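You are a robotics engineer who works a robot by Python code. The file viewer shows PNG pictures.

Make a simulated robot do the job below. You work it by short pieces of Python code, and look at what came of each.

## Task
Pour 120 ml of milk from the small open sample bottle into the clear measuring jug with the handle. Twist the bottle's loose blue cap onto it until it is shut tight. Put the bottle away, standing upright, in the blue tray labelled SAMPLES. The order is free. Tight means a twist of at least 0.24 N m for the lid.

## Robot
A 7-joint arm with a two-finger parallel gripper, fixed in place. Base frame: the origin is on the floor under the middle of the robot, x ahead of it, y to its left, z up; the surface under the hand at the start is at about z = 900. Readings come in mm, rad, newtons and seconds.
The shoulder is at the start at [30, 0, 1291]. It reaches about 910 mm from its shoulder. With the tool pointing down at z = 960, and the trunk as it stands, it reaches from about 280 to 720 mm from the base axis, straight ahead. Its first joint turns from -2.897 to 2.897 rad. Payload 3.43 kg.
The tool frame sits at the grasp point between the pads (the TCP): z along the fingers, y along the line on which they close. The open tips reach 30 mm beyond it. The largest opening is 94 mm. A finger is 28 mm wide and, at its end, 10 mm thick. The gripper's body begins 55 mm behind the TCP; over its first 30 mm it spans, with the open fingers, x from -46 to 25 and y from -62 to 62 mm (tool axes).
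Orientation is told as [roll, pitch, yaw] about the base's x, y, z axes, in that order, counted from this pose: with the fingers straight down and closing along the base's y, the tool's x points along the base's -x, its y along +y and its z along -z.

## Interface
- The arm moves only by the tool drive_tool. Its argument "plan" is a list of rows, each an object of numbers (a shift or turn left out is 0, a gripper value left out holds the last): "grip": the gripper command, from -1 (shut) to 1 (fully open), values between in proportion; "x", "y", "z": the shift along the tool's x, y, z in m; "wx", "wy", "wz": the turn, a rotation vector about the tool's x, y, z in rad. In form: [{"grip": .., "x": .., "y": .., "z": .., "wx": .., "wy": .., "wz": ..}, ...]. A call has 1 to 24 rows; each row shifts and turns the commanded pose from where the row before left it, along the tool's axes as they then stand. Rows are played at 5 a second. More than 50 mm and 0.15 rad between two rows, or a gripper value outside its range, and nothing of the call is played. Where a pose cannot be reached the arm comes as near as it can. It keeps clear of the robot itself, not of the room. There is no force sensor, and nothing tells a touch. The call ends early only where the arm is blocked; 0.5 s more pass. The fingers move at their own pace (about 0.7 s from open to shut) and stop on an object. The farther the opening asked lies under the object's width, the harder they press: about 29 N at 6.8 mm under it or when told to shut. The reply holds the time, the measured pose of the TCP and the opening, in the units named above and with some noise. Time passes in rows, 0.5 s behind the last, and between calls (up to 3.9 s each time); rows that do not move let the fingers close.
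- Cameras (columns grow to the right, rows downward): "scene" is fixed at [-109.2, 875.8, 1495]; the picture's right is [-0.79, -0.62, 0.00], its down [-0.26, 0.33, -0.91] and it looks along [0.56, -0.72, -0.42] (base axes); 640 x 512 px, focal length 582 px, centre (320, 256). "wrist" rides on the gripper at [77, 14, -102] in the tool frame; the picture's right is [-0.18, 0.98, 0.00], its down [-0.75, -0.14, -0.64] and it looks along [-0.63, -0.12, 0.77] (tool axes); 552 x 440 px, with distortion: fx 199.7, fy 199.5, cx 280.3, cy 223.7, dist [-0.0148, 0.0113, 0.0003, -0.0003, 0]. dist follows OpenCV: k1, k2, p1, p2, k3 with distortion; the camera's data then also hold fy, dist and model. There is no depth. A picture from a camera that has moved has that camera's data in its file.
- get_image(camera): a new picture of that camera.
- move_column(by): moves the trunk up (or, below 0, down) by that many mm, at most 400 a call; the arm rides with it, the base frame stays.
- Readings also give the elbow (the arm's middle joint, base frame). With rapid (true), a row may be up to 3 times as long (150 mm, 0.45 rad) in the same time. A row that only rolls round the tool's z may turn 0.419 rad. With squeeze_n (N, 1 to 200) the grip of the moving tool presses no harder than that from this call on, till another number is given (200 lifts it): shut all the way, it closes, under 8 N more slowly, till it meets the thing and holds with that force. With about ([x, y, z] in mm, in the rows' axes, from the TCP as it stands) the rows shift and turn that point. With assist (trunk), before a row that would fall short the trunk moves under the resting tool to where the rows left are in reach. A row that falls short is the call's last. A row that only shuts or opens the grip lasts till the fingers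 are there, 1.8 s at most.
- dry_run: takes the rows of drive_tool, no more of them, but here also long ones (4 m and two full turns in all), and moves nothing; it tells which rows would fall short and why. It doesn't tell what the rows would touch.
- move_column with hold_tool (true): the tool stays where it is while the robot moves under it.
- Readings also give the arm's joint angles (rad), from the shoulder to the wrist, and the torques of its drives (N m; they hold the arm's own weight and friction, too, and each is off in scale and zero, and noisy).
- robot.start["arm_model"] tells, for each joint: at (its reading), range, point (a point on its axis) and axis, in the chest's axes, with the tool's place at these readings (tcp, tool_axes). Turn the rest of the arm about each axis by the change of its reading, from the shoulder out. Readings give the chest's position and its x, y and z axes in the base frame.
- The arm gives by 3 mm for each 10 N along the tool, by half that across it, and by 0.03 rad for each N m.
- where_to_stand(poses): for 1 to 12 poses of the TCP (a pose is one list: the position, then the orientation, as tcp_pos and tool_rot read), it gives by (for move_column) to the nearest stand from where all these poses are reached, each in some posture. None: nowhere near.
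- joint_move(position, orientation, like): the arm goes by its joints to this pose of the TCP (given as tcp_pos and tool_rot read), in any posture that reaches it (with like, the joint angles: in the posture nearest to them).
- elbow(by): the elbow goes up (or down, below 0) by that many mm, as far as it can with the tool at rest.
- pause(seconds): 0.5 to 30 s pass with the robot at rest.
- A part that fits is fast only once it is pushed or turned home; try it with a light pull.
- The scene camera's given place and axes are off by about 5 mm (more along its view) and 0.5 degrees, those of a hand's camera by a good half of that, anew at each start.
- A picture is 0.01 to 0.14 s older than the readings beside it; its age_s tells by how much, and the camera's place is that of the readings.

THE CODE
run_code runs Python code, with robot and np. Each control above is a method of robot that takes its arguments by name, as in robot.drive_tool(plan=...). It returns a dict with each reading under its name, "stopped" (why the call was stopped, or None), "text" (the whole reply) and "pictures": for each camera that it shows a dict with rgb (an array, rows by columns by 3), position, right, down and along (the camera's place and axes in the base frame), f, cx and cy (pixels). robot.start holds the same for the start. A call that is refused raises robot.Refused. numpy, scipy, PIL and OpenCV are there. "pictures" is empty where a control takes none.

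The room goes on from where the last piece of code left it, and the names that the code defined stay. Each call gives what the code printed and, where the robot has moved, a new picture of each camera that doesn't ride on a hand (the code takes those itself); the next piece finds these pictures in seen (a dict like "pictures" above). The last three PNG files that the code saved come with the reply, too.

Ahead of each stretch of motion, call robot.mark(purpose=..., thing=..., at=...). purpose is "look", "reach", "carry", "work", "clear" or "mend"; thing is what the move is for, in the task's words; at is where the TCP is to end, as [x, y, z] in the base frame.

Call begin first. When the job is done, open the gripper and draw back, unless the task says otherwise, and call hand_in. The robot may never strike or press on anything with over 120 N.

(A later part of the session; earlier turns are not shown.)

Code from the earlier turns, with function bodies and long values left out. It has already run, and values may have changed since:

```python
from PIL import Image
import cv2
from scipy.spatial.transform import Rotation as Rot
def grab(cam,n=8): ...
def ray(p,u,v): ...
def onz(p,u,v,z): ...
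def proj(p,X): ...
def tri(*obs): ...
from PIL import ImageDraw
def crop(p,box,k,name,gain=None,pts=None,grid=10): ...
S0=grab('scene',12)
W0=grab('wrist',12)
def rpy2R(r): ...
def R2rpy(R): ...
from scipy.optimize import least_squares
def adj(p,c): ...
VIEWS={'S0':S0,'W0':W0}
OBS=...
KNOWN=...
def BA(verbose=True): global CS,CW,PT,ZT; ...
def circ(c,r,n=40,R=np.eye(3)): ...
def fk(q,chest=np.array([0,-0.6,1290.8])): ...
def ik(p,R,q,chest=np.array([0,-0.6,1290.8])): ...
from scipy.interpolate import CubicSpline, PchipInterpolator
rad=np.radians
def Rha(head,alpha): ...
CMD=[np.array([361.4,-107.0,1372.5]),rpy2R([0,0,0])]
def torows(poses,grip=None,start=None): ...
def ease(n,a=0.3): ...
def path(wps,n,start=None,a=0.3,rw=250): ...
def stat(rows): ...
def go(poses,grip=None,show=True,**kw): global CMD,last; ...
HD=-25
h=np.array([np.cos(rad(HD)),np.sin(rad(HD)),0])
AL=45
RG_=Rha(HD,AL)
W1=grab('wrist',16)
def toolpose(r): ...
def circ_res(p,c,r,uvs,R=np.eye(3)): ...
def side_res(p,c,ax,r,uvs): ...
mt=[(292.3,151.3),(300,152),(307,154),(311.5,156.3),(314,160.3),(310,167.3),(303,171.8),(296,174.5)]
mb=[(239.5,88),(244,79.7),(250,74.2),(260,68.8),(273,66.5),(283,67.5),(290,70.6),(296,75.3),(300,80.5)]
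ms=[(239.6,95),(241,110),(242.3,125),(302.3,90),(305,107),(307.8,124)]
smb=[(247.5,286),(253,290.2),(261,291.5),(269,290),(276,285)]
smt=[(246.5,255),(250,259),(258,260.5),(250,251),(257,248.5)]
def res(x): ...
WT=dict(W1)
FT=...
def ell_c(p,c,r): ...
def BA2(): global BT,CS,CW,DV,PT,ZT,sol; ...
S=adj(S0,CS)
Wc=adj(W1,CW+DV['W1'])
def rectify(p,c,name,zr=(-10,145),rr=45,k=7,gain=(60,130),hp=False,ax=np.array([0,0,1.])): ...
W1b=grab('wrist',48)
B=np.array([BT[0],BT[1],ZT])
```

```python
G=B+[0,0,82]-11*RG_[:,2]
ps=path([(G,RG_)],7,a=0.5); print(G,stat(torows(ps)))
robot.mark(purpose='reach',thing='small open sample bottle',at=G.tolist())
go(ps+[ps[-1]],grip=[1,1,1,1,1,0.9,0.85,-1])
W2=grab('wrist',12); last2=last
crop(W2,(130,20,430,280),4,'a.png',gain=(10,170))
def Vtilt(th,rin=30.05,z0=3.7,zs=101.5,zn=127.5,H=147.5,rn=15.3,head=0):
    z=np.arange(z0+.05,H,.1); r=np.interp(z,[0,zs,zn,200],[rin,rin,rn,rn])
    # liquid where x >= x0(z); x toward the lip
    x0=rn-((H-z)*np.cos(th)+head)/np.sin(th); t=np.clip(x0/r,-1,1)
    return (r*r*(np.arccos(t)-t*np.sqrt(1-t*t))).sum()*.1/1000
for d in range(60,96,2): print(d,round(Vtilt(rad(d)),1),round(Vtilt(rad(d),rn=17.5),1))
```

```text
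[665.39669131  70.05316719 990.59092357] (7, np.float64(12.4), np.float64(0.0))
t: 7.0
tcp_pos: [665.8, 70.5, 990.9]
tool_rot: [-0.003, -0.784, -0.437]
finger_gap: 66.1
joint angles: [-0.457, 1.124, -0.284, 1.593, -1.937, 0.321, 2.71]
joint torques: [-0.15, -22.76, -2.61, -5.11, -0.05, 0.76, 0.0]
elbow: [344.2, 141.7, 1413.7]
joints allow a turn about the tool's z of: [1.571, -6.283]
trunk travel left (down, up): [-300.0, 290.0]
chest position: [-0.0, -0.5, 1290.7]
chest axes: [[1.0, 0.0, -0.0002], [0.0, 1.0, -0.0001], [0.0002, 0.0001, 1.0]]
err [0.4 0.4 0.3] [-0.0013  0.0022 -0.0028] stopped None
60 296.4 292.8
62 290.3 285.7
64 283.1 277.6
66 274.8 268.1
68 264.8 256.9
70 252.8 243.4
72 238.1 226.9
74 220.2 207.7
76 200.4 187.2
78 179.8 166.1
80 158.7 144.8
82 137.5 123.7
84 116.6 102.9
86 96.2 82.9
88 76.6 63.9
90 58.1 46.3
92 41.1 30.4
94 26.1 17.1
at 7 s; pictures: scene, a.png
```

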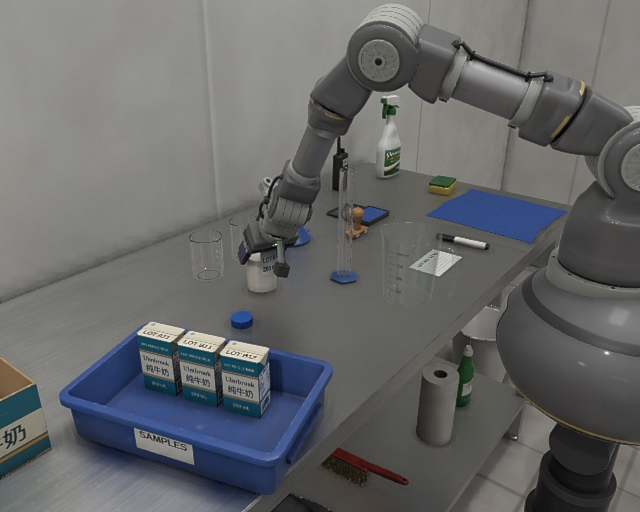

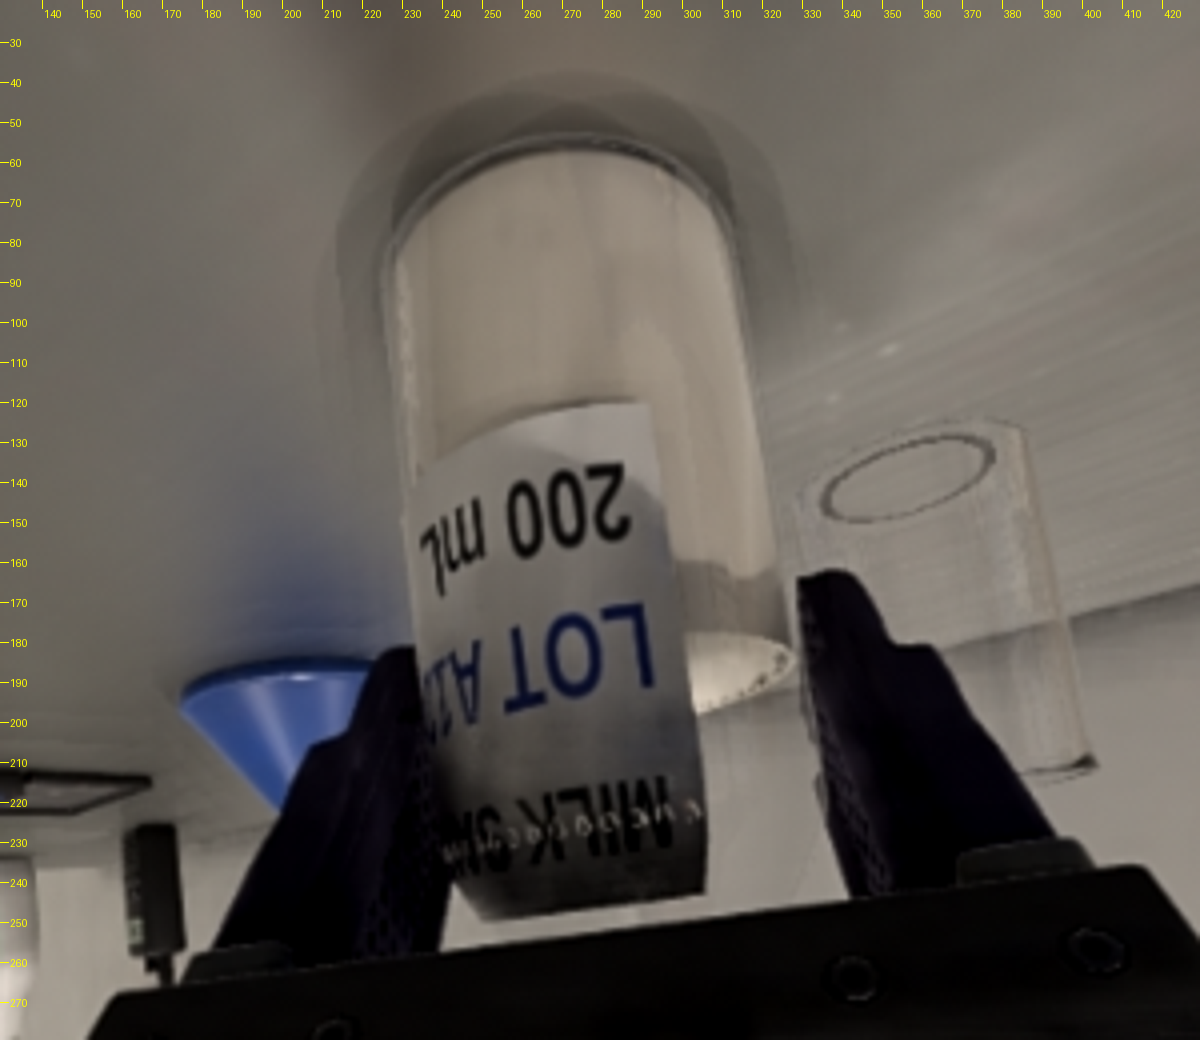

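```python
from scipy.ndimage import map_coordinates, gaussian_filter
def edge_fit(p,P,nrm,sign,w=2.5,ch=None):
    g=np.asarray(p['rgb'],float); g=g.mean(2) if ch is None else g@np.array(ch); g=gaussian_filter(g,0.5)
    t=np.arange(-w,w+.01,.05); out=[]
    for q,n in zip(P,nrm):
        xy=q+t[:,None]*n; v=map_coordinates(g,[xy[:,1],xy[:,0]],order=3); d=np.gradient(v,t)*sign
        i=np.argmax(d); out.append(np.r_[xy[i],d[i] if 0<i<len(t)-1 else 0])
    return np.array(out)
def arc(p,c,r,a0,a1,n,R=np.eye(3)):
    a=rad(np.linspace(a0,a1,n)); f=lambda a,r:proj(p,np.array(c)+np.stack([r*np.cos(a),r*np.sin(a),0*a],1)@R.T)
    P=f(a,r); t=f(a+.01,r)-f(a-.01,r); N=np.stack([t[:,1],-t[:,0]],1); N/=np.linalg.norm(N,axis=1)[:,None]
    N*=np.sign(((f(a,r+.1)-P)*N).sum(1))[:,None]; return P,N
def side(p,c,r,z0,z1,n,sg,ax=np.array([0,0,1.])):
    v=c-p['position']; v=v-ax*(v@ax); D=np.linalg.norm(v); v/=D; e=np.cross(v,ax)*sg
    z=np.linspace(z0,z1,n)[:,None]; f=lambda r:proj(p,c+r*np.sqrt(1-(r/D)**2)*e-r*r/D*v+z*ax)
    P=f(r); t=P[-1]-P[0]; N=np.array([t[1],-t[0]])/np.linalg.norm(t); N=N*np.sign((f(r+.1)-P)[0]@N); return P,np.tile(N,(n,1))
def milk_edges(p,B,r,zb,zl,top_arc=((55,125),(-15,35))):
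    E={}
    E['b']=edge_fit(p,*arc(p,B+[0,0,zb],r,85,220,16),-1)
    E['s']=np.vstack([edge_fit(p,*side(p,B,r,10,35,8,1),-1),edge_fit(p,*side(p,B,r,10,35,8,-1),-1)])
    E['t']=np.vstack([edge_fit(p,*arc(p,B+[0,0,zl],r,a,b,8),-1) for a,b in top_arc])
    return {k:v[v[:,2]>2,:2] for k,v in E.items()}
W2c=adj(W2,CW)
E1=milk_edges(Wc,B,30,3.7,76.3,((75,125),(5,50))); E2=milk_edges(W2c,B,30,3.7,76.3,((85,125),(0,40)))
crop(W2,(215,45,345,210),7,'a.png',gain=(30,170),pts=np.vstack(list(E2.values())))
crop(W1,(225,55,330,185),8,'b.png',gain=(30,170),pts=np.vstack(list(E1.values())))
def fitmilk(p,E,B,r=None):
    def res(x):
        rr=r or x[4]; c=lambda z:np.array([x[0],x[1],z])
        return np.r_[circ_res(p,c(x[2]),rr,E['b']),circ_res(p,c(x[3]),rr,E['t']),side_res(p,c(B[2]+25),[0,0,1],rr,E['s']),(x[4]-30)*1e-3]
    o=least_squares(res,[B[0],B[1],B[2]+3.7,B[2]+76,30],loss='soft_l1',f_scale=.3); return o.x,o.fun.std()
for r in(29.5,30,30.5,31):
    for p,E in((Wc,E1),(W2c,E2)):
        x,sd=fitmilk(p,E,B,r); print(r,x[:4].round(2),round(sd,2),round(np.pi*r*r*(x[3]-x[2])/1000,1))
```

```text
29.5 [669.7   68.36 907.32 978.3 ] 0.28 194.1
29.5 [670.04  67.94 906.37 977.34] 0.33 194.0
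30 [672.27  66.9  904.97 977.15] 0.28 204.1
30 [671.98  66.81 904.61 976.78] 0.33 204.1
30.5 [674.84  65.44 902.62 976.  ] 0.28 214.5
30.5 [673.93  65.68 902.85 976.23] 0.33 214.4
31 [677.41  63.98 900.27 974.86] 0.28 225.2
31 [675.87  64.56 901.09 975.67] 0.33 225.2
at 7 s; pictures: a.png, b.png
```

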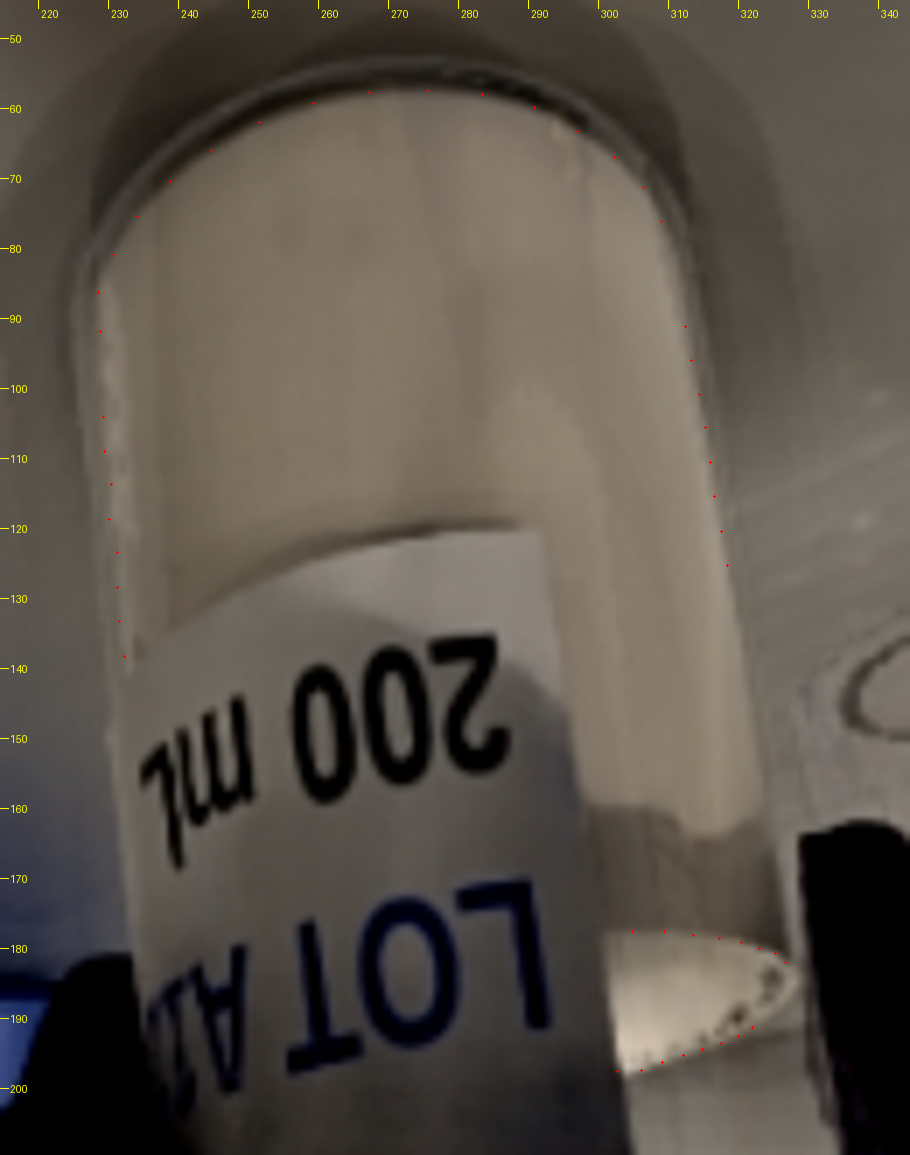

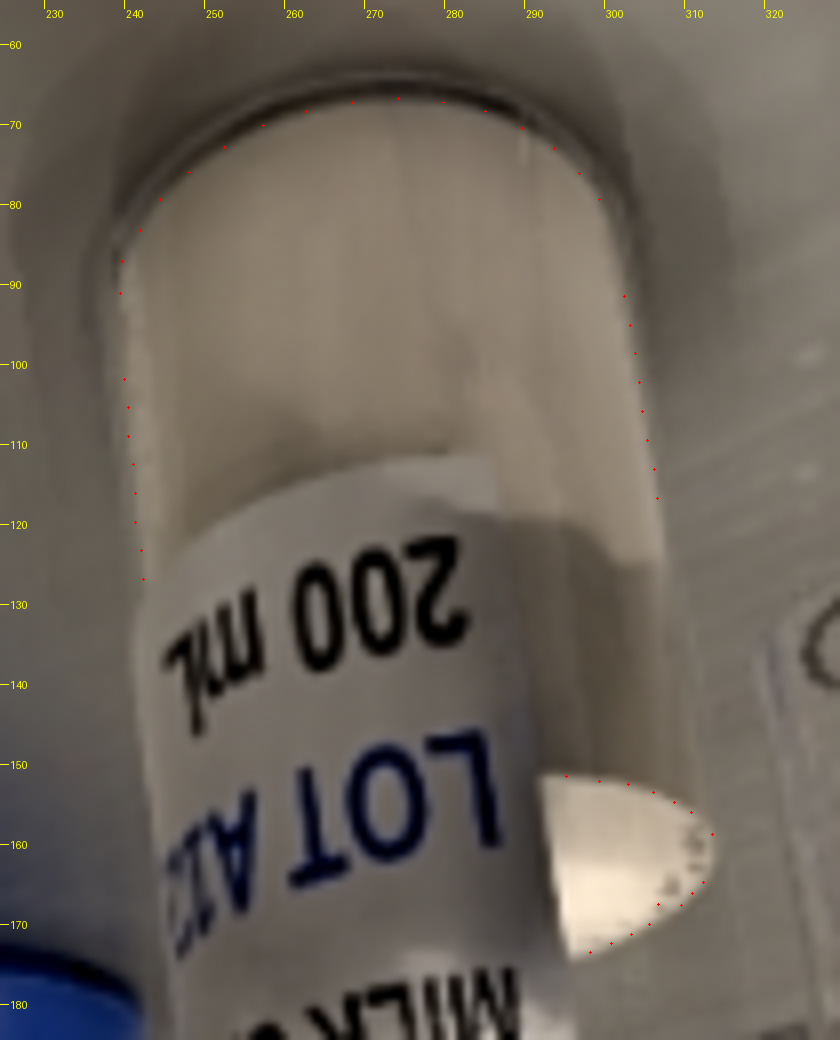

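```python
S=adj(S0,CS); W0c=adj(W0,CW+DV['W0'])
Jb=tri((S,407,296),(W0c,290.2,114.6)); print(Jb)
J=np.array([Jb[0][0],Jb[0][1],ZT]); ZR=ZT+146
B=np.array([671.3,67.2,ZT])
Gp,GR=G.copy(),RG_.copy()
Bt=GR.T@(B-Gp); Ut=GR.T@np.array([0,0,1.]); Ht=GR.T@h; Yt=np.array([0,1.,0]); RBt=np.stack([Ht,np.cross(Ut,Ht),Ut],1)
LIP=Bt+147.5*Ut+16.5*Ht; print(Bt,LIP)
cloudB=np.vstack([circ(Bt+z*Ut,np.interp(z,[0,102,128,148],[33,33,20,18]),24,RBt) for z in np.arange(0,149,7.4)])
def box(x,y,z,n=7): return np.array([[a,b,c] for a in np.linspace(*x,n) for b in np.linspace(*y,n) for c in np.linspace(*z,n)])
cloudH=np.vstack([box((-46,30),(-65,65),(-130,-55)),box((-14,14),(-55,55),(-55,30)),box((55,105),(-12,40),(-135,-85))])
def clear(p,R,cloud):
    X=p+cloud@R.T
    def cyl(c,r,zt): return np.hypot(np.maximum(np.hypot(X[:,0]-c[0],X[:,1]-c[1])-r,0),np.maximum(X[:,2]-zt,0)).min()
    return dict(jug=round(cyl(J,60,ZR)),handle=round(min(cyl(J+[-d,-5,0],14,ZR-8) for d in(65,80,95))),cyl=round(cyl([561,-79],19,1152)),table=round(X[:,2].min()-ZT),body=round(np.hypot(X[:,0],X[:,1]).min()))
def pourpose(th,back=22,up=None):
    if up is None: up=np.interp(th,[55,65,76,88],[66,56,45,36])
    R=Rha(HD,AL+th); return np.array([J[0],J[1],ZR+up])-back*h-R@LIP,R
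def smooth(wps,n,a=0.3,start=None,rw=250):
    return path(wps,n,start,a,rw)
ps=path([(G+[-4,3,35],RG_),(np.array([590,85,1090.]),Rha(HD,48)),(np.array([460,55,1122.]),Rha(HD,66)),(np.array([365,-15,1120.]),Rha(HD,92)),pourpose(66)],24,a=0.25)
print(stat(torows(ps)))
q=np.array(last['joint angles'])
for p,R in ps+[pourpose(t) for t in(70,76,82,88,92)]:
    q,e=ik(p,R,q); print(p.round(0),q.round(2),clear(p,R,np.vstack([cloudB,cloudH])))
print(robot.dry_run(plan=torows(ps))['text'])
```

```text
(array([405.49880362, -92.43220451, 901.20828124]), [0.4, 0.4])
[58.84695326 -0.09100158 68.11855885] [-57.11855885  -0.09100158 -24.51242948]
(24, np.float64(31.1), np.float64(0.088))
[665.  70. 995.] [-0.46  1.12 -0.29  1.6  -1.93  0.32  2.71] {'jug': 141, 'handle': 237, 'cyl': 95, 'table': 4, 'body': 523}
[ 665.   71. 1006.] [-0.47  1.09 -0.3   1.61 -1.91  0.31  2.68] {'jug': 143, 'handle': 239, 'cyl': 96, 'table': 15, 'body': 523}
[ 662.   73. 1023.] [-0.49  1.06 -0.32  1.64 -1.87  0.3   2.64] {'jug': 147, 'handle': 241, 'cyl': 96, 'table': 32, 'body': 521}
[ 655.   75. 1041.] [-0.51  1.   -0.34  1.68 -1.81  0.28  2.59] {'jug': 149, 'handle': 243, 'cyl': 96, 'table': 50, 'body': 514}
[ 636.   80. 1061.] [-0.54  0.93 -0.34  1.76 -1.79  0.27  2.56] {'jug': 147, 'handle': 240, 'cyl': 92, 'table': 70, 'body': 498}
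[ 611.   84. 1079.] [-0.57  0.85 -0.34  1.85 -1.79  0.28  2.57] {'jug': 139, 'handle': 232, 'cyl': 88, 'table': 87, 'body': 475}
[ 587.   85. 1091.] [-0.59  0.79 -0.34  1.94 -1.79  0.29  2.57] {'jug': 133, 'handle': 221, 'cyl': 87, 'table': 98, 'body': 454}
[ 564.   83. 1100.] [-0.61  0.73 -0.36  2.   -1.69  0.24  2.47] {'jug': 128, 'handle': 209, 'cyl': 81, 'table': 105, 'body': 433}
[ 540.   79. 1108.] [-0.62  0.67 -0.37  2.07 -1.57  0.2   2.33] {'jug': 110, 'handle': 197, 'cyl': 79, 'table': 112, 'body': 410}
[ 515.   73. 1114.] [-0.58  0.6  -0.34  2.13 -1.43  0.19  2.16] {'jug': 92, 'handle': 186, 'cyl': 82, 'table': 117, 'body': 387}
[ 491.   66. 1119.] [-0.51  0.53 -0.27  2.19 -1.31  0.2   2.01] {'jug': 76, 'handle': 164, 'cyl': 90, 'table': 121, 'body': 365}
[ 469.   58. 1122.] [-0.42  0.48 -0.18  2.24 -1.2   0.22  1.86] {'jug': 64, 'handle': 144, 'cyl': 101, 'table': 123, 'body': 344}
[ 450.   51. 1122.] [-0.27  0.44 -0.05  2.28 -1.05  0.24  1.68] {'jug': 55, 'handle': 126, 'cyl': 110, 'table': 123, 'body': 327}
[ 431.   40. 1122.] [-0.09  0.42  0.11  2.3  -0.89  0.28  1.47] {'jug': 49, 'handle': 108, 'cyl': 111, 'table': 123, 'body': 312}
[ 413.   28. 1122.] [ 0.08  0.4   0.25  2.33 -0.75  0.32  1.28] {'jug': 43, 'handle': 91, 'cyl': 112, 'table': 124, 'body': 298}
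[ 397.   14. 1121.] [ 0.25  0.4   0.37  2.34 -0.63  0.36  1.1 ] {'jug': 36, 'handle': 76, 'cyl': 116, 'table': 125, 'body': 286}
[ 382.    1. 1121.] [ 0.39  0.41  0.46  2.34 -0.53  0.42  0.95] {'jug': 32, 'handle': 64, 'cyl': 121, 'table': 126, 'body': 276}
[ 368.  -12. 1120.] [ 0.5   0.43  0.53  2.34 -0.45  0.48  0.83] {'jug': 31, 'handle': 55, 'cyl': 127, 'table': 128, 'body': 270}
[ 356.  -24. 1118.] [ 0.6   0.46  0.57  2.32 -0.39  0.56  0.72] {'jug': 30, 'handle': 49, 'cyl': 133, 'table': 130, 'body': 265}
[ 346.  -35. 1114.] [ 0.66  0.5   0.59  2.3  -0.35  0.63  0.65] {'jug': 28, 'handle': 43, 'cyl': 138, 'table': 130, 'body': 261}
[ 339.  -44. 1108.] [ 0.69  0.54  0.59  2.27 -0.34  0.7   0.59] {'jug': 25, 'handle': 36, 'cyl': 133, 'table': 128, 'body': 252}
[ 333.  -51. 1103.] [ 0.72  0.57  0.59  2.25 -0.33  0.74  0.56] {'jug': 22, 'handle': 29, 'cyl': 128, 'table': 127, 'body': 246}
[ 330.  -55. 1100.] [ 0.73  0.6   0.59  2.24 -0.32  0.77  0.54] {'jug': 19, 'handle': 25, 'cyl': 124, 'table': 126, 'body': 243}
[ 329.  -57. 1099.] [ 0.73  0.61  0.58  2.23 -0.32  0.78  0.54] {'jug': 18, 'handle': 24, 'cyl': 123, 'table': 126, 'body': 242}
[ 329.  -57. 1100.] [ 0.74  0.64  0.59  2.19 -0.3   0.86  0.52] {'jug': 19, 'handle': 26, 'cyl': 114, 'table': 131, 'body': 241}
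[ 330.  -57. 1100.] [ 0.74  0.7   0.59  2.12 -0.27  0.98  0.49] {'jug': 18, 'handle': 28, 'cyl': 101, 'table': 139, 'body': 241}
[ 331.  -58. 1102.] [ 0.73  0.76  0.59  2.05 -0.25  1.09  0.47] {'jug': 19, 'handle': 29, 'cyl': 88, 'table': 150, 'body': 241}
[ 333.  -58. 1104.] [ 0.73  0.81  0.58  1.98 -0.22  1.21  0.46] {'jug': 20, 'handle': 30, 'cyl': 77, 'table': 160, 'body': 243}
[ 334.  -59. 1108.] [ 0.72  0.84  0.58  1.94 -0.21  1.29  0.45] {'jug': 23, 'handle': 33, 'cyl': 70, 'table': 167, 'body': 244}
every row is in reach
at 7 s; pictures: scene
```

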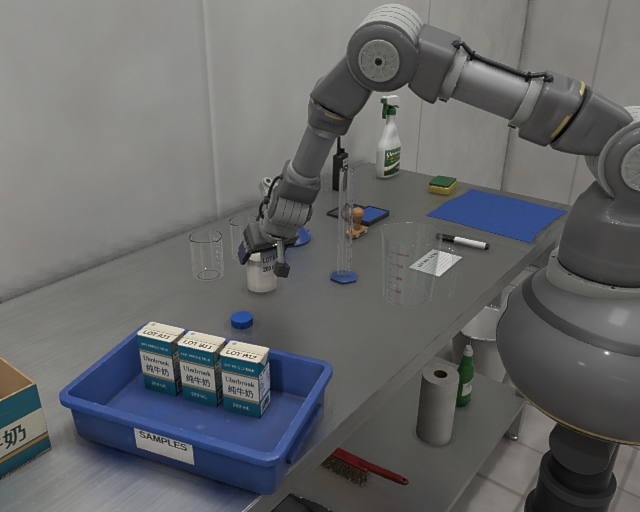

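```python
ps=path([(G+[-4,3,35],RG_),(np.array([590,85,1090.]),Rha(HD-2,48)),(np.array([460,55,1122.]),Rha(HD-3,66)),(np.array([365,-15,1120.]),Rha(HD-1,90)),pourpose(62)],24,a=0.3)
print(stat(torows(ps)))
robot.mark(purpose='carry',thing='sample bottle to the measuring jug',at=ps[-1][0].tolist())
go(ps)
W3=grab('wrist',12); S3=grab('scene',16); last3=last
crop(W3,(130,20,430,280),4,'a.png',gain=(10,200))
pts=np.vstack([circ(J+[0,0,146],58),circ(CMD[0]+CMD[1]@(Bt+130.5*Ut),21,20,CMD[1]@RBt)])
crop(S3,(360,130,520,320),6,'b.png',gain=(40,190),pts=proj(S,pts))
```

```text
(24, np.float64(29.9), np.float64(0.083))
t: 12.2
tcp_pos: [329.1, -56.0, 1099.3]
tool_rot: [-0.001, 0.298, -0.438]
finger_gap: 66.1
joint angles: [0.712, 0.562, 0.562, 2.276, -0.335, 0.703, 0.55]
joint torques: [0.13, -14.68, 2.99, -3.81, 0.12, 0.6, 0.12]
elbow: [209.3, -129.7, 1581.9]
joints allow a turn about the tool's z of: [3.84, -4.363]
trunk travel left (down, up): [-300.0, 290.0]
chest position: [0.3, -0.8, 1291.1]
chest axes: [[1.0, 0.0, -0.0004], [0.0, 1.0, 0.0001], [0.0004, -0.0001, 1.0]]
err [-0.5  0.9  0.2] [-0.0003  0.0016 -0.0014] stopped None
at 12 s; pictures: scene, a.png, b.png
```

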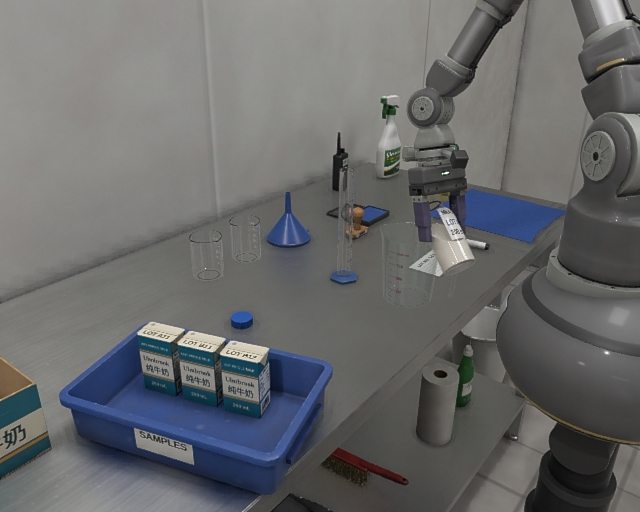

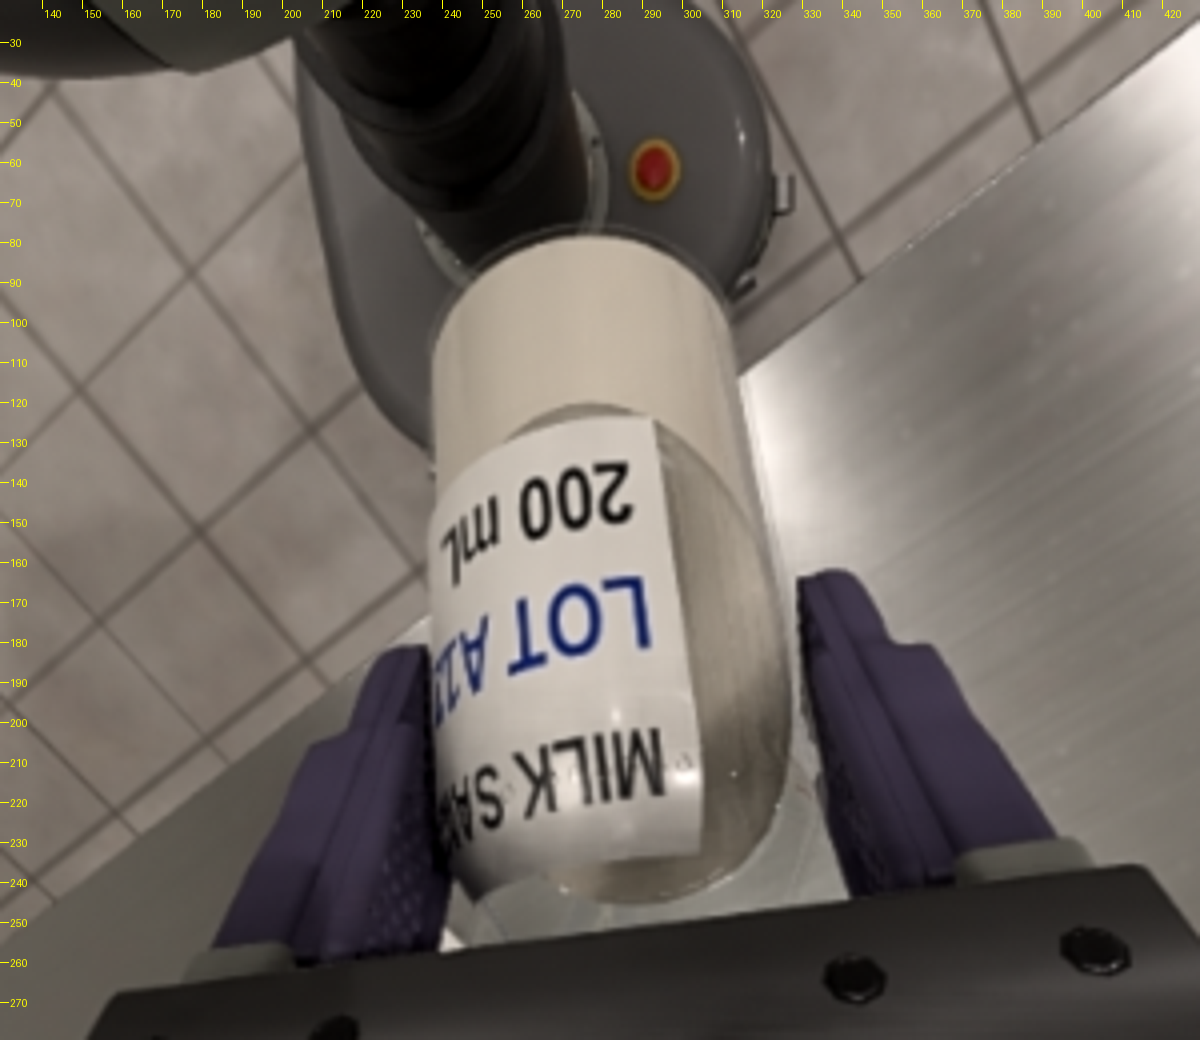

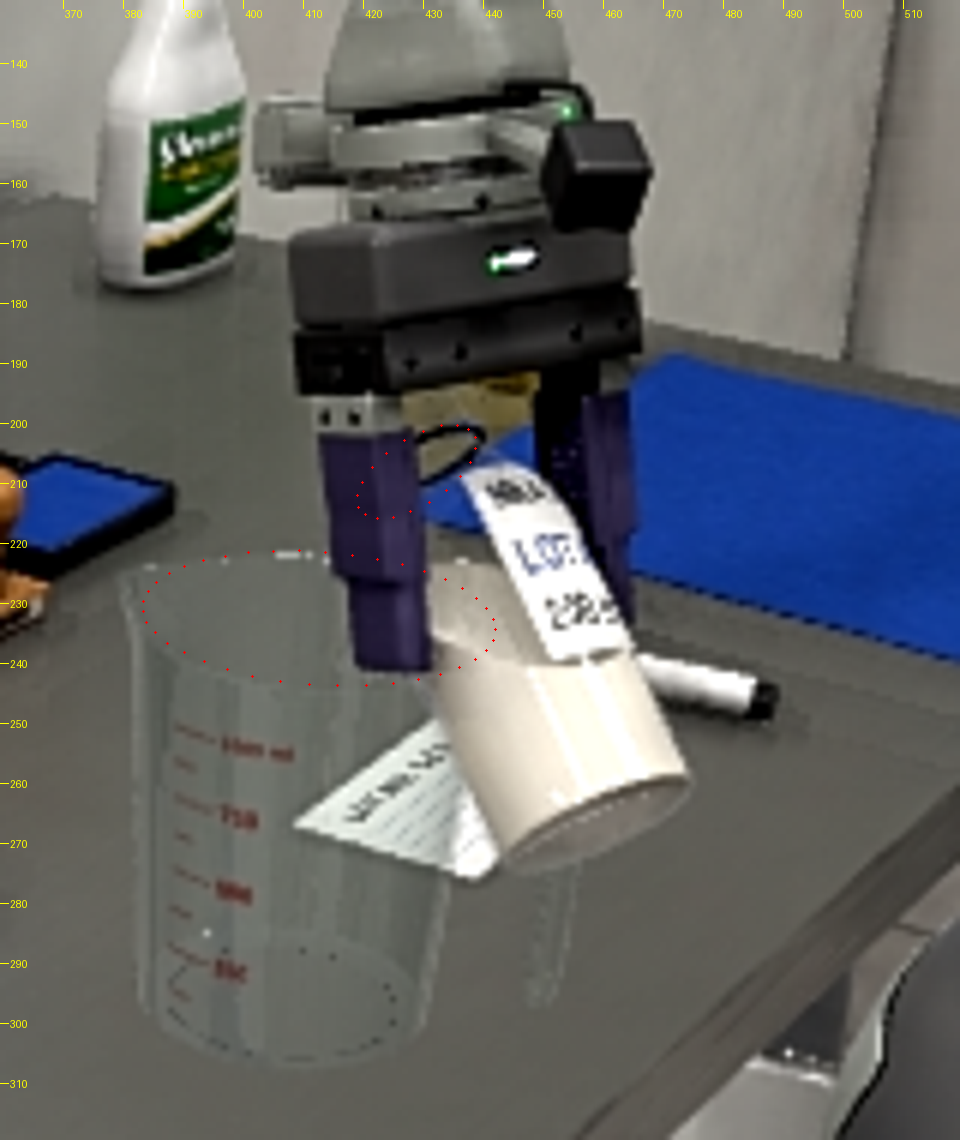

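```python
def tocam(p):  # wrist picture with the camera in the tool frame
    q=adj(WT,CW); q['rgb']=p['rgb']; return q
def bpose(x):  # x: pivot shift (h,y,up), swivel about y, lean
    R=Rot.from_rotvec([0,x[3],0]).as_matrix()@RBt@Rot.from_rotvec([x[4],0,0]).as_matrix()
    piv=np.array([0,0,11.])+RBt@x[:3]; return piv-82*R[:,2],R
RI=29.8;ZB=4.2
def fit_inhand(p,x0,it=3,zs=(10,24),sides=(1,-1),show=None,barc=(105,245)):
    x=np.array(x0,float)
    for k in range(it):
        o,R=bpose(x)
        Eb=edge_fit(p,*arc(p,o+ZB*R[:,2],RI,*barc,18,R),-1,w=4 if k==0 else 2); Eb=Eb[Eb[:,2]>2,:2]
        Es=np.vstack([edge_fit(p,*side(p,o,RI,*zs,8,sg,R[:,2]),-1,w=3 if k==0 else 1.5) for sg in sides]); Es=Es[Es[:,2]>2,:2]
        def res(x):
            o,R=bpose(x); return np.r_[circ_res(p,o+ZB*R[:,2],RI,Eb,R),side_res(p,o+20*R[:,2],R[:,2],RI,Es),(x[:3]-np.array(x0[:3]))*[.1,.3,.1],x[4]*20]
        s_=least_squares(res,x,loss='soft_l1',f_scale=.3,x_scale=[1,1,1,.01,.01]); x=s_.x
    return x,s_.fun.std(),np.vstack([Eb,Es])
x2,sd,E=fit_inhand(tocam(W2),[0,0,0,0,0]); print(x2.round(3),sd)
p3=tocam(W3)
for sw in(-.2,.2):
    o,R=bpose([0,0,0,sw,0]); print(sw,proj(p3,o+ZB*R[:,2]-RI*R[:,0]))
crop(W3,(215,65,345,255),6,'a.png',gain=(30,210))
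```

```text
[-1.3    0.187 -1.435 -0.019  0.003] 0.24526229169066924
-0.2 [[265.28944948  77.21674182]]
0.2 [[255.24949606  49.35696979]]
at 12 s; pictures: a.png
```

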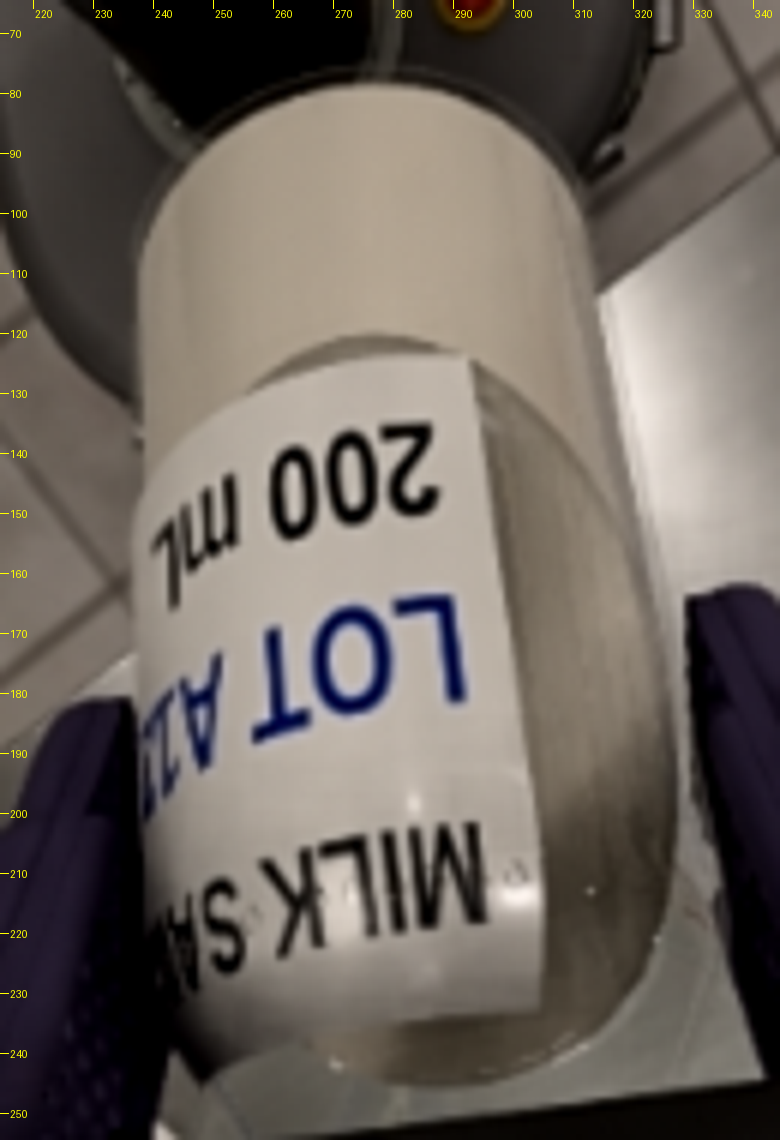

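```python
RO=32.5
def norm_img(p):
    g=np.log(np.asarray(p['rgb'],float).mean(2)+8); return gaussian_filter(g,0.8)-gaussian_filter(g,5)
o2,R2=bpose([-0.5,0.1,-0.5,0,0])
x2=least_squares(lambda x:np.r_[circ_res(tocam(W2),bpose([*x,0,0])[0]+ZB*Ut,RI,E2['b'],RBt),side_res(tocam(W2),bpose([*x,0,0])[0]+20*Ut,Ut,RI,E2['s'])],[0,0,0]).x; print('grasp',x2)
o2,R2=bpose([*x2,0,0])
aa,zz=np.meshgrid(rad(np.arange(166,222,1.)),np.arange(44,92,.6))
LB=np.stack([RO*np.cos(aa),RO*np.sin(aa),zz],-1).reshape(-1,3)
def samp(g,uv): return map_coordinates(g,[uv[:,1],uv[:,0]],order=1)
TEX=samp(norm_img(W2),proj(tocam(W2),o2+LB@R2.T)); TEX=(TEX-TEX.mean())/TEX.std()
def bpose6(x):
    o,R=bpose(x[:5]); return o,R@Rot.from_rotvec([0,0,x[5]]).as_matrix()
def track(W,x0,show=None):
    p=tocam(W); g=norm_img(W); x=np.array(x0,float)
    for k in range(3):
        o,R=bpose6(x)
        Eb=edge_fit(p,*arc(p,o+ZB*R[:,2],RI,115,235,18,R),-1,w=4 if k==0 else 2); Eb=Eb[Eb[:,2]>4,:2]
        def res(x):
            o,R=bpose6(x); t=samp(g,proj(p,o+LB@R.T)); t=(t-t.mean())/t.std()
            return np.r_[(t-TEX)*.25,circ_res(p,o+ZB*R[:,2],RI,Eb,R)*2,(x[:3]-x2)*[.1,1,.1],x[4]*30,x[5]*10]
        s_=least_squares(res,x,loss='soft_l1',x_scale=[1,1,1,.01,.01,.01],diff_step=None); x=s_.x
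    o,R=bpose6(x); t=samp(g,proj(p,o+LB@R.T))
    if show: crop(W,(215,55,345,255),5,show,gain=(30,210),pts=np.vstack([proj(p,circ(o+ZB*R[:,2],RI,40,R)),proj(p,(o+LB@R.T)[TEX<-1.2][::3])]))
    return x,np.corrcoef(t,TEX)[0,1],len(Eb),s_.fun[len(TEX):len(TEX)+len(Eb)].std()/2
best=None
for sw in(-.2,-.26,-.32):
    for dh in(-2,2):
        r=track(W3,[x2[0]+dh,x2[1],x2[2],sw,0,0]); print(r[0].round(3),r[1:])
        if best is None or r[1]>best[1]: best=r
x3=track(W3,best[0],'a.png')[0]
o,R=bpose6(x3); print('tilt',np.degrees(np.arccos((CMD[1]@R)[2,2])))
ob,Rb=CMD[0]+CMD[1]@o,CMD[1]@R
crop(S3,(400,190,490,290),9,'b.png',gain=(40,220),pts=proj(S,np.vstack([circ(ob+130.5*Rb[:,2],21,20,Rb),circ(ob+ZB*Rb[:,2],RI,30,Rb)])))
```

```text
grasp [-0.42893825  0.40046409 -1.27359569]
[ 5.041  0.251 -2.722 -0.161  0.012 -0.001] (np.float64(0.9473352037595556), 11, np.float64(0.11083867521835193))
[ 3.525  0.33  -1.264 -0.205  0.006 -0.004] (np.float64(0.9744365309587738), 18, np.float64(0.15058655884243172))
[ 3.526  0.329 -1.264 -0.205  0.006 -0.004] (np.float64(0.9744347988846467), 18, np.float64(0.1504456980363257))
[ 3.523  0.331 -1.263 -0.205  0.006 -0.004] (np.float64(0.9744409728902349), 18, np.float64(0.1473701792163128))
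[ 3.524  0.331 -1.264 -0.205  0.006 -0.004] (np.float64(0.9744390935816822), 18, np.float64(0.14738349895378006))
[ 3.523  0.328 -1.263 -0.205  0.006 -0.005] (np.float64(0.9744254942474655), 18, np.float64(0.15086742043985268))
tilt 50.23713247919234
at 12 s; pictures: a.png, b.png
```

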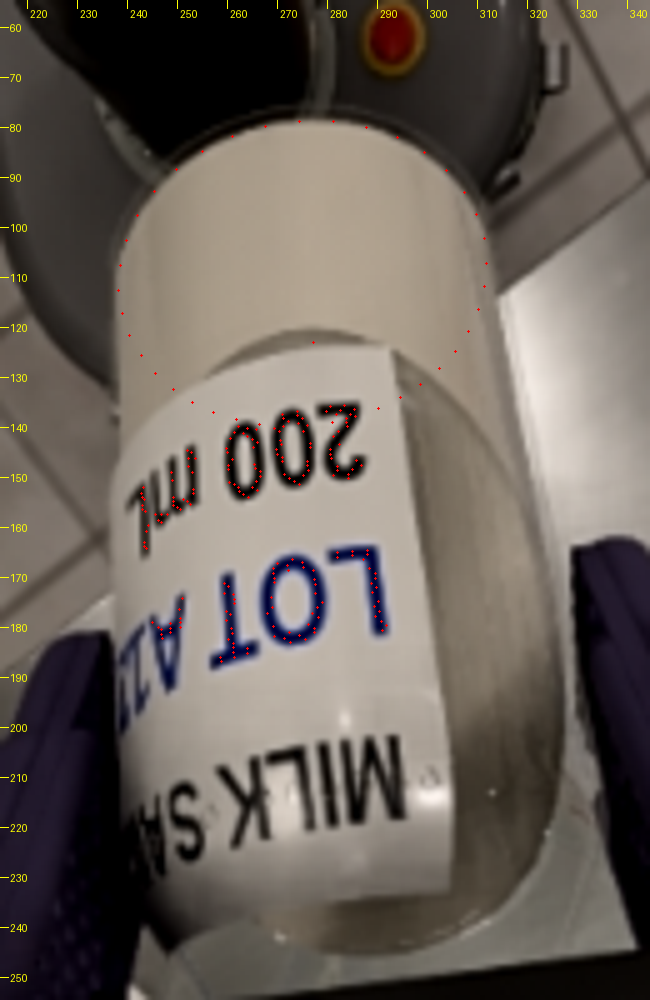

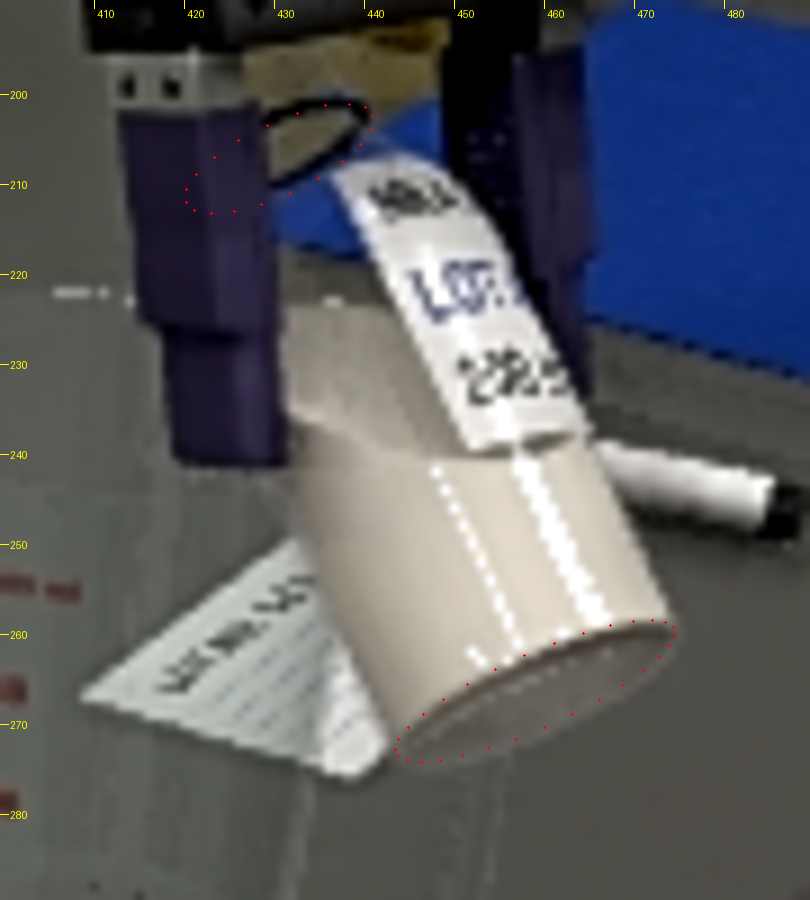

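```python
def cloud_of(x):
    o,R=bpose6(x); return np.vstack([circ(o+z*R[:,2],np.interp(z,[0,102,128,148],[33,33,20,18]),36,R) for z in np.arange(0,149,3.7)])
print(clear(*CMD,cloud_of(x3)))
r=robot.pause(seconds=1.5); print(r['text'])
W4=grab('wrist',6); x4=track(W4,x3); print(x4)
o,R=bpose6(x4[0]); print('rim z_tool min',circ(o+147.5*R[:,2],17.5,36,R)[:,2].min(),'axis at 101',o+101*R[:,2])
```

```text
{'jug': 13, 'handle': 14, 'cyl': 156, 'table': 106, 'body': 249}
t: 13.7
tcp_pos: [329.0, -56.0, 1099.4]
tool_rot: [-0.002, 0.297, -0.438]
finger_gap: 66.1
joint angles: [0.71, 0.56, 0.56, 2.276, -0.337, 0.703, 0.55]
joint torques: [0.34, -15.02, 3.11, -3.69, 0.18, 0.52, 0.09]
elbow: [209.3, -129.7, 1581.9]
trunk travel left (down, up): [-300.0, 290.0]
chest position: [0.2, -0.7, 1291.1]
chest axes: [[1.0, 0.0, -0.0003], [0.0, 1.0, 0.0001], [0.0003, -0.0001, 1.0]]
(array([ 3.66204351,  0.32622999, -1.18289357, -0.21791244,  0.00615966, -0.00493367]), np.float64(0.9723449363459653), 18, np.float64(0.16745554997264908))
rim z_tool min -50.21309463081309 axis at 101 [-11.96558792   0.2091971   -1.59565501]
at 14 s; pictures: scene
```

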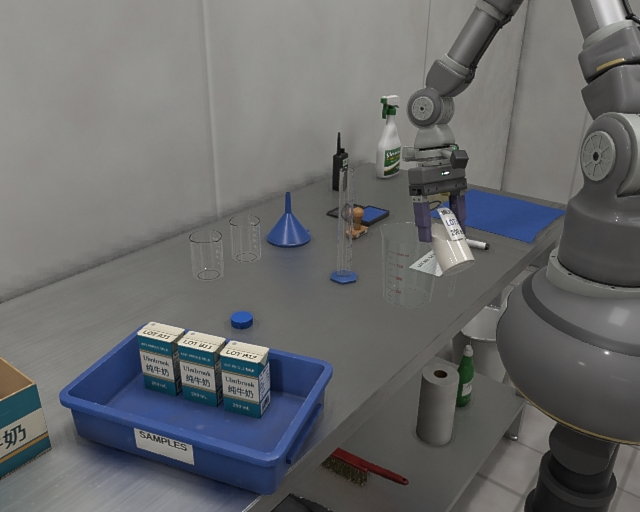

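```python
XB=x4[0].copy()
def Rz(a): return Rot.from_rotvec([0,0,rad(a)]).as_matrix()
def Ry(a): return Rot.from_rotvec([0,rad(a),0]).as_matrix()
def pp(th,ph,up,back=22,H=HD,x=None):
    o,Ri=bpose6(XB if x is None else x); Rb=Rz(H)@Ry(th)@Rz(ph); R=Rb@Ri.T
    lip=o+Ri@np.array([16.5*np.cos(rad(ph)),-16.5*np.sin(rad(ph)),147.5])
    return np.array([J[0],J[1],ZR+up])-back*(Rz(H)[:,0])-R@lip,R
def state(x,pose=None):
    p,R=pose or CMD; o,Ri=bpose6(x); Rb=R@Ri; ax=Rb[:,2]; th=np.degrees(np.arccos(ax[2])); H=np.degrees(np.arctan2(ax[1],ax[0]))
    M=(Rz(H)@Ry(th)).T@Rb; ph=np.degrees(np.arctan2(M[1,0],M[0,0]))
    lip=p+R@o+147.5*ax+16.5*(Rz(H)@Ry(th))[:,0]
    return dict(th=round(th,2),ph=round(ph,1),H=round(H,1),lip=(lip-[J[0],J[1],ZR]).round(1))
print(state(XB))
cloudH=np.vstack([box((-46,30),(-63,63),(-110,-55)),box((-14,14),(33,45),(-10,30)),box((-14,14),(-45,-33),(-10,30)),box((-14,14),(33,56),(-55,8)),box((-14,14),(-56,-33),(-55,8)),box((55,100),(-8,36),(-135,-85)),box((-85,50),(-45,45),(-150,-110)),box((-50,50),(-55,55),(-260,-150))])
q=np.array(last['joint angles'])
KEY=[(50,15,72,31),(53,32,70,28),(60,45,65,25),(70,50,59,22),(76,50,55,22),(82,50,52,22),(88,50,50,22),(92,50,50,22)]
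for k in KEY:
    p,R=pp(*k); q,e=ik(p,R,q); print(k,p.round(0),q.round(2),round(e,3),clear(p,R,cloud_of(XB)),clear(p,R,cloudH))
print(robot.dry_run(plan=torows([pp(*k) for k in KEY]))['text'])
```

```text
{'th': np.float64(49.52), 'ph': np.float64(0.0), 'H': np.float64(-25.5), 'lip': array([-23.4,  10.8,  67.9])}
(50, 15, 72, 31) [ 324.  -57. 1103.] [ 0.91  0.6   0.7   2.29 -0.28  0.69  0.23] 0.0 {'jug': 20, 'handle': 18, 'cyl': 161, 'table': 111, 'body': 244} {'jug': 30, 'handle': 24, 'cyl': 111, 'table': 162, 'body': 256}
(53, 32, 70, 28) [ 325.  -61. 1103.] [ 1.09  0.73  0.82  2.23 -0.25  0.79 -0.09] 0.0 {'jug': 20, 'handle': 19, 'cyl': 158, 'table': 114, 'body': 244} {'jug': 18, 'handle': 16, 'cyl': 112, 'table': 154, 'body': 261}
(60, 45, 65, 25) [ 327.  -63. 1104.] [ 1.16  0.89  0.88  2.12 -0.22  0.98 -0.28] 0.0 {'jug': 22, 'handle': 24, 'cyl': 155, 'table': 123, 'body': 242} {'jug': 15, 'handle': 13, 'cyl': 103, 'table': 150, 'body': 280}
(70, 50, 59, 22) [ 329.  -65. 1108.] [ 1.15  1.    0.86  2.   -0.17  1.18 -0.31] 0.0 {'jug': 26, 'handle': 32, 'cyl': 152, 'table': 139, 'body': 241} {'jug': 14, 'handle': 18, 'cyl': 87, 'table': 152, 'body': 305}
(76, 50, 55, 22) [ 330.  -65. 1110.] [ 1.12  1.04  0.84  1.95 -0.14  1.27 -0.29] 0.0 {'jug': 28, 'handle': 36, 'cyl': 151, 'table': 149, 'body': 241} {'jug': 17, 'handle': 20, 'cyl': 77, 'table': 154, 'body': 307}
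(82, 50, 52, 22) [ 331.  -66. 1113.] [ 1.09  1.08  0.82  1.9  -0.11  1.36 -0.26] 0.0 {'jug': 30, 'handle': 40, 'cyl': 151, 'table': 161, 'body': 241} {'jug': 22, 'handle': 22, 'cyl': 66, 'table': 158, 'body': 306}
(88, 50, 50, 22) [ 333.  -66. 1117.] [ 1.07  1.12  0.81  1.85 -0.07  1.45 -0.23] 0.0 {'jug': 33, 'handle': 43, 'cyl': 149, 'table': 174, 'body': 243} {'jug': 19, 'handle': 25, 'cyl': 58, 'table': 163, 'body': 303}
(92, 50, 50, 22) [ 334.  -67. 1121.] [ 1.06  1.14  0.79  1.81 -0.04  1.51 -0.21] 0.0 {'jug': 36, 'handle': 46, 'cyl': 148, 'table': 181, 'body': 244} {'jug': 18, 'handle': 29, 'cyl': 54, 'table': 164, 'body': 302}
every row is in reach
at 14 s; pictures: scene
```

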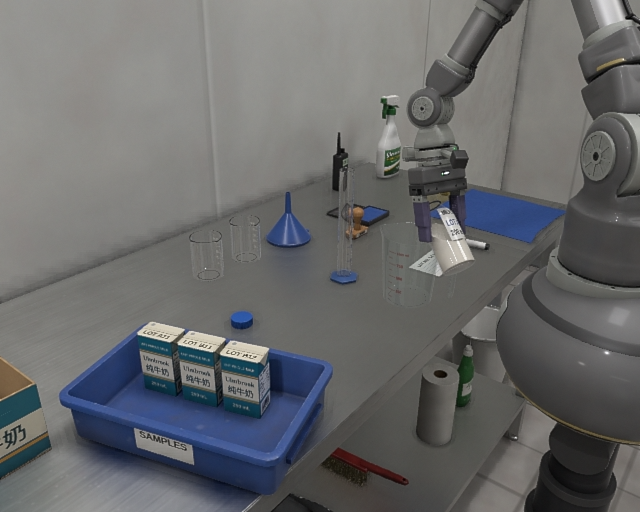

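```python
def keypath(K,n,a=0.3):
    K=np.array(K,float); L=np.linalg.norm(np.diff(K[:,:2],axis=0),axis=1); u=np.r_[0,np.cumsum(L)]/L.sum()
    return [pp(*k) for k in PchipInterpolator(u,K)(np.clip(ease(n,a),0,1))]
ps=keypath([(49.5,0,68,26),(50,15,73,28),(53,32,72,27),(60,45,67,25),(70,50,60,22)],14)
print(stat(torows(ps)))
robot.mark(purpose='work',thing='pour milk from the sample bottle into the measuring jug',at=ps[-1][0].tolist())
go(ps)
W5=grab('wrist',8); S5=grab('scene',12)
r=track(W5,XB,'a.png'); print(r,state(r[0]))
crop(S5,(360,130,520,320),6,'b.png',gain=(40,190))
```

```text
(14, np.float64(2.1), np.float64(0.098))
t: 16.9
tcp_pos: [328.8, -64.6, 1109.3]
tool_rot: [0.864, 0.323, 0.32]
finger_gap: 66.1
joint angles: [1.157, 1.0, 0.88, 2.009, -0.176, 1.18, -0.305]
joint torques: [0.29, -17.19, 7.08, -2.14, 1.06, 1.09, 0.1]
elbow: [181.9, -281.5, 1465.8]
joints allow a turn about the tool's z of: [4.538, -3.491]
trunk travel left (down, up): [-300.0, 290.0]
chest position: [-0.8, -1.5, 1289.4]
chest axes: [[1.0, 0.0, -0.0003], [0.0, 1.0, 0.0003], [0.0003, -0.0003, 1.0]]
err [-0.6  0.4  0.2] [ 0.0005 -0.0028 -0.0007] stopped None
(array([ 5.83166396,  0.62557152, -1.95984549, -0.25081026,  0.01884969,  0.01104446]), np.float64(0.9250442131397378), 3, np.float64(0.3257572910885395)) {'th': np.float64(69.37), 'ph': np.float64(51.6), 'H': np.float64(-27.0), 'lip': array([-21.1,   9. ,  59.4])}
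at 17 s; pictures: scene, a.png, b.png
```

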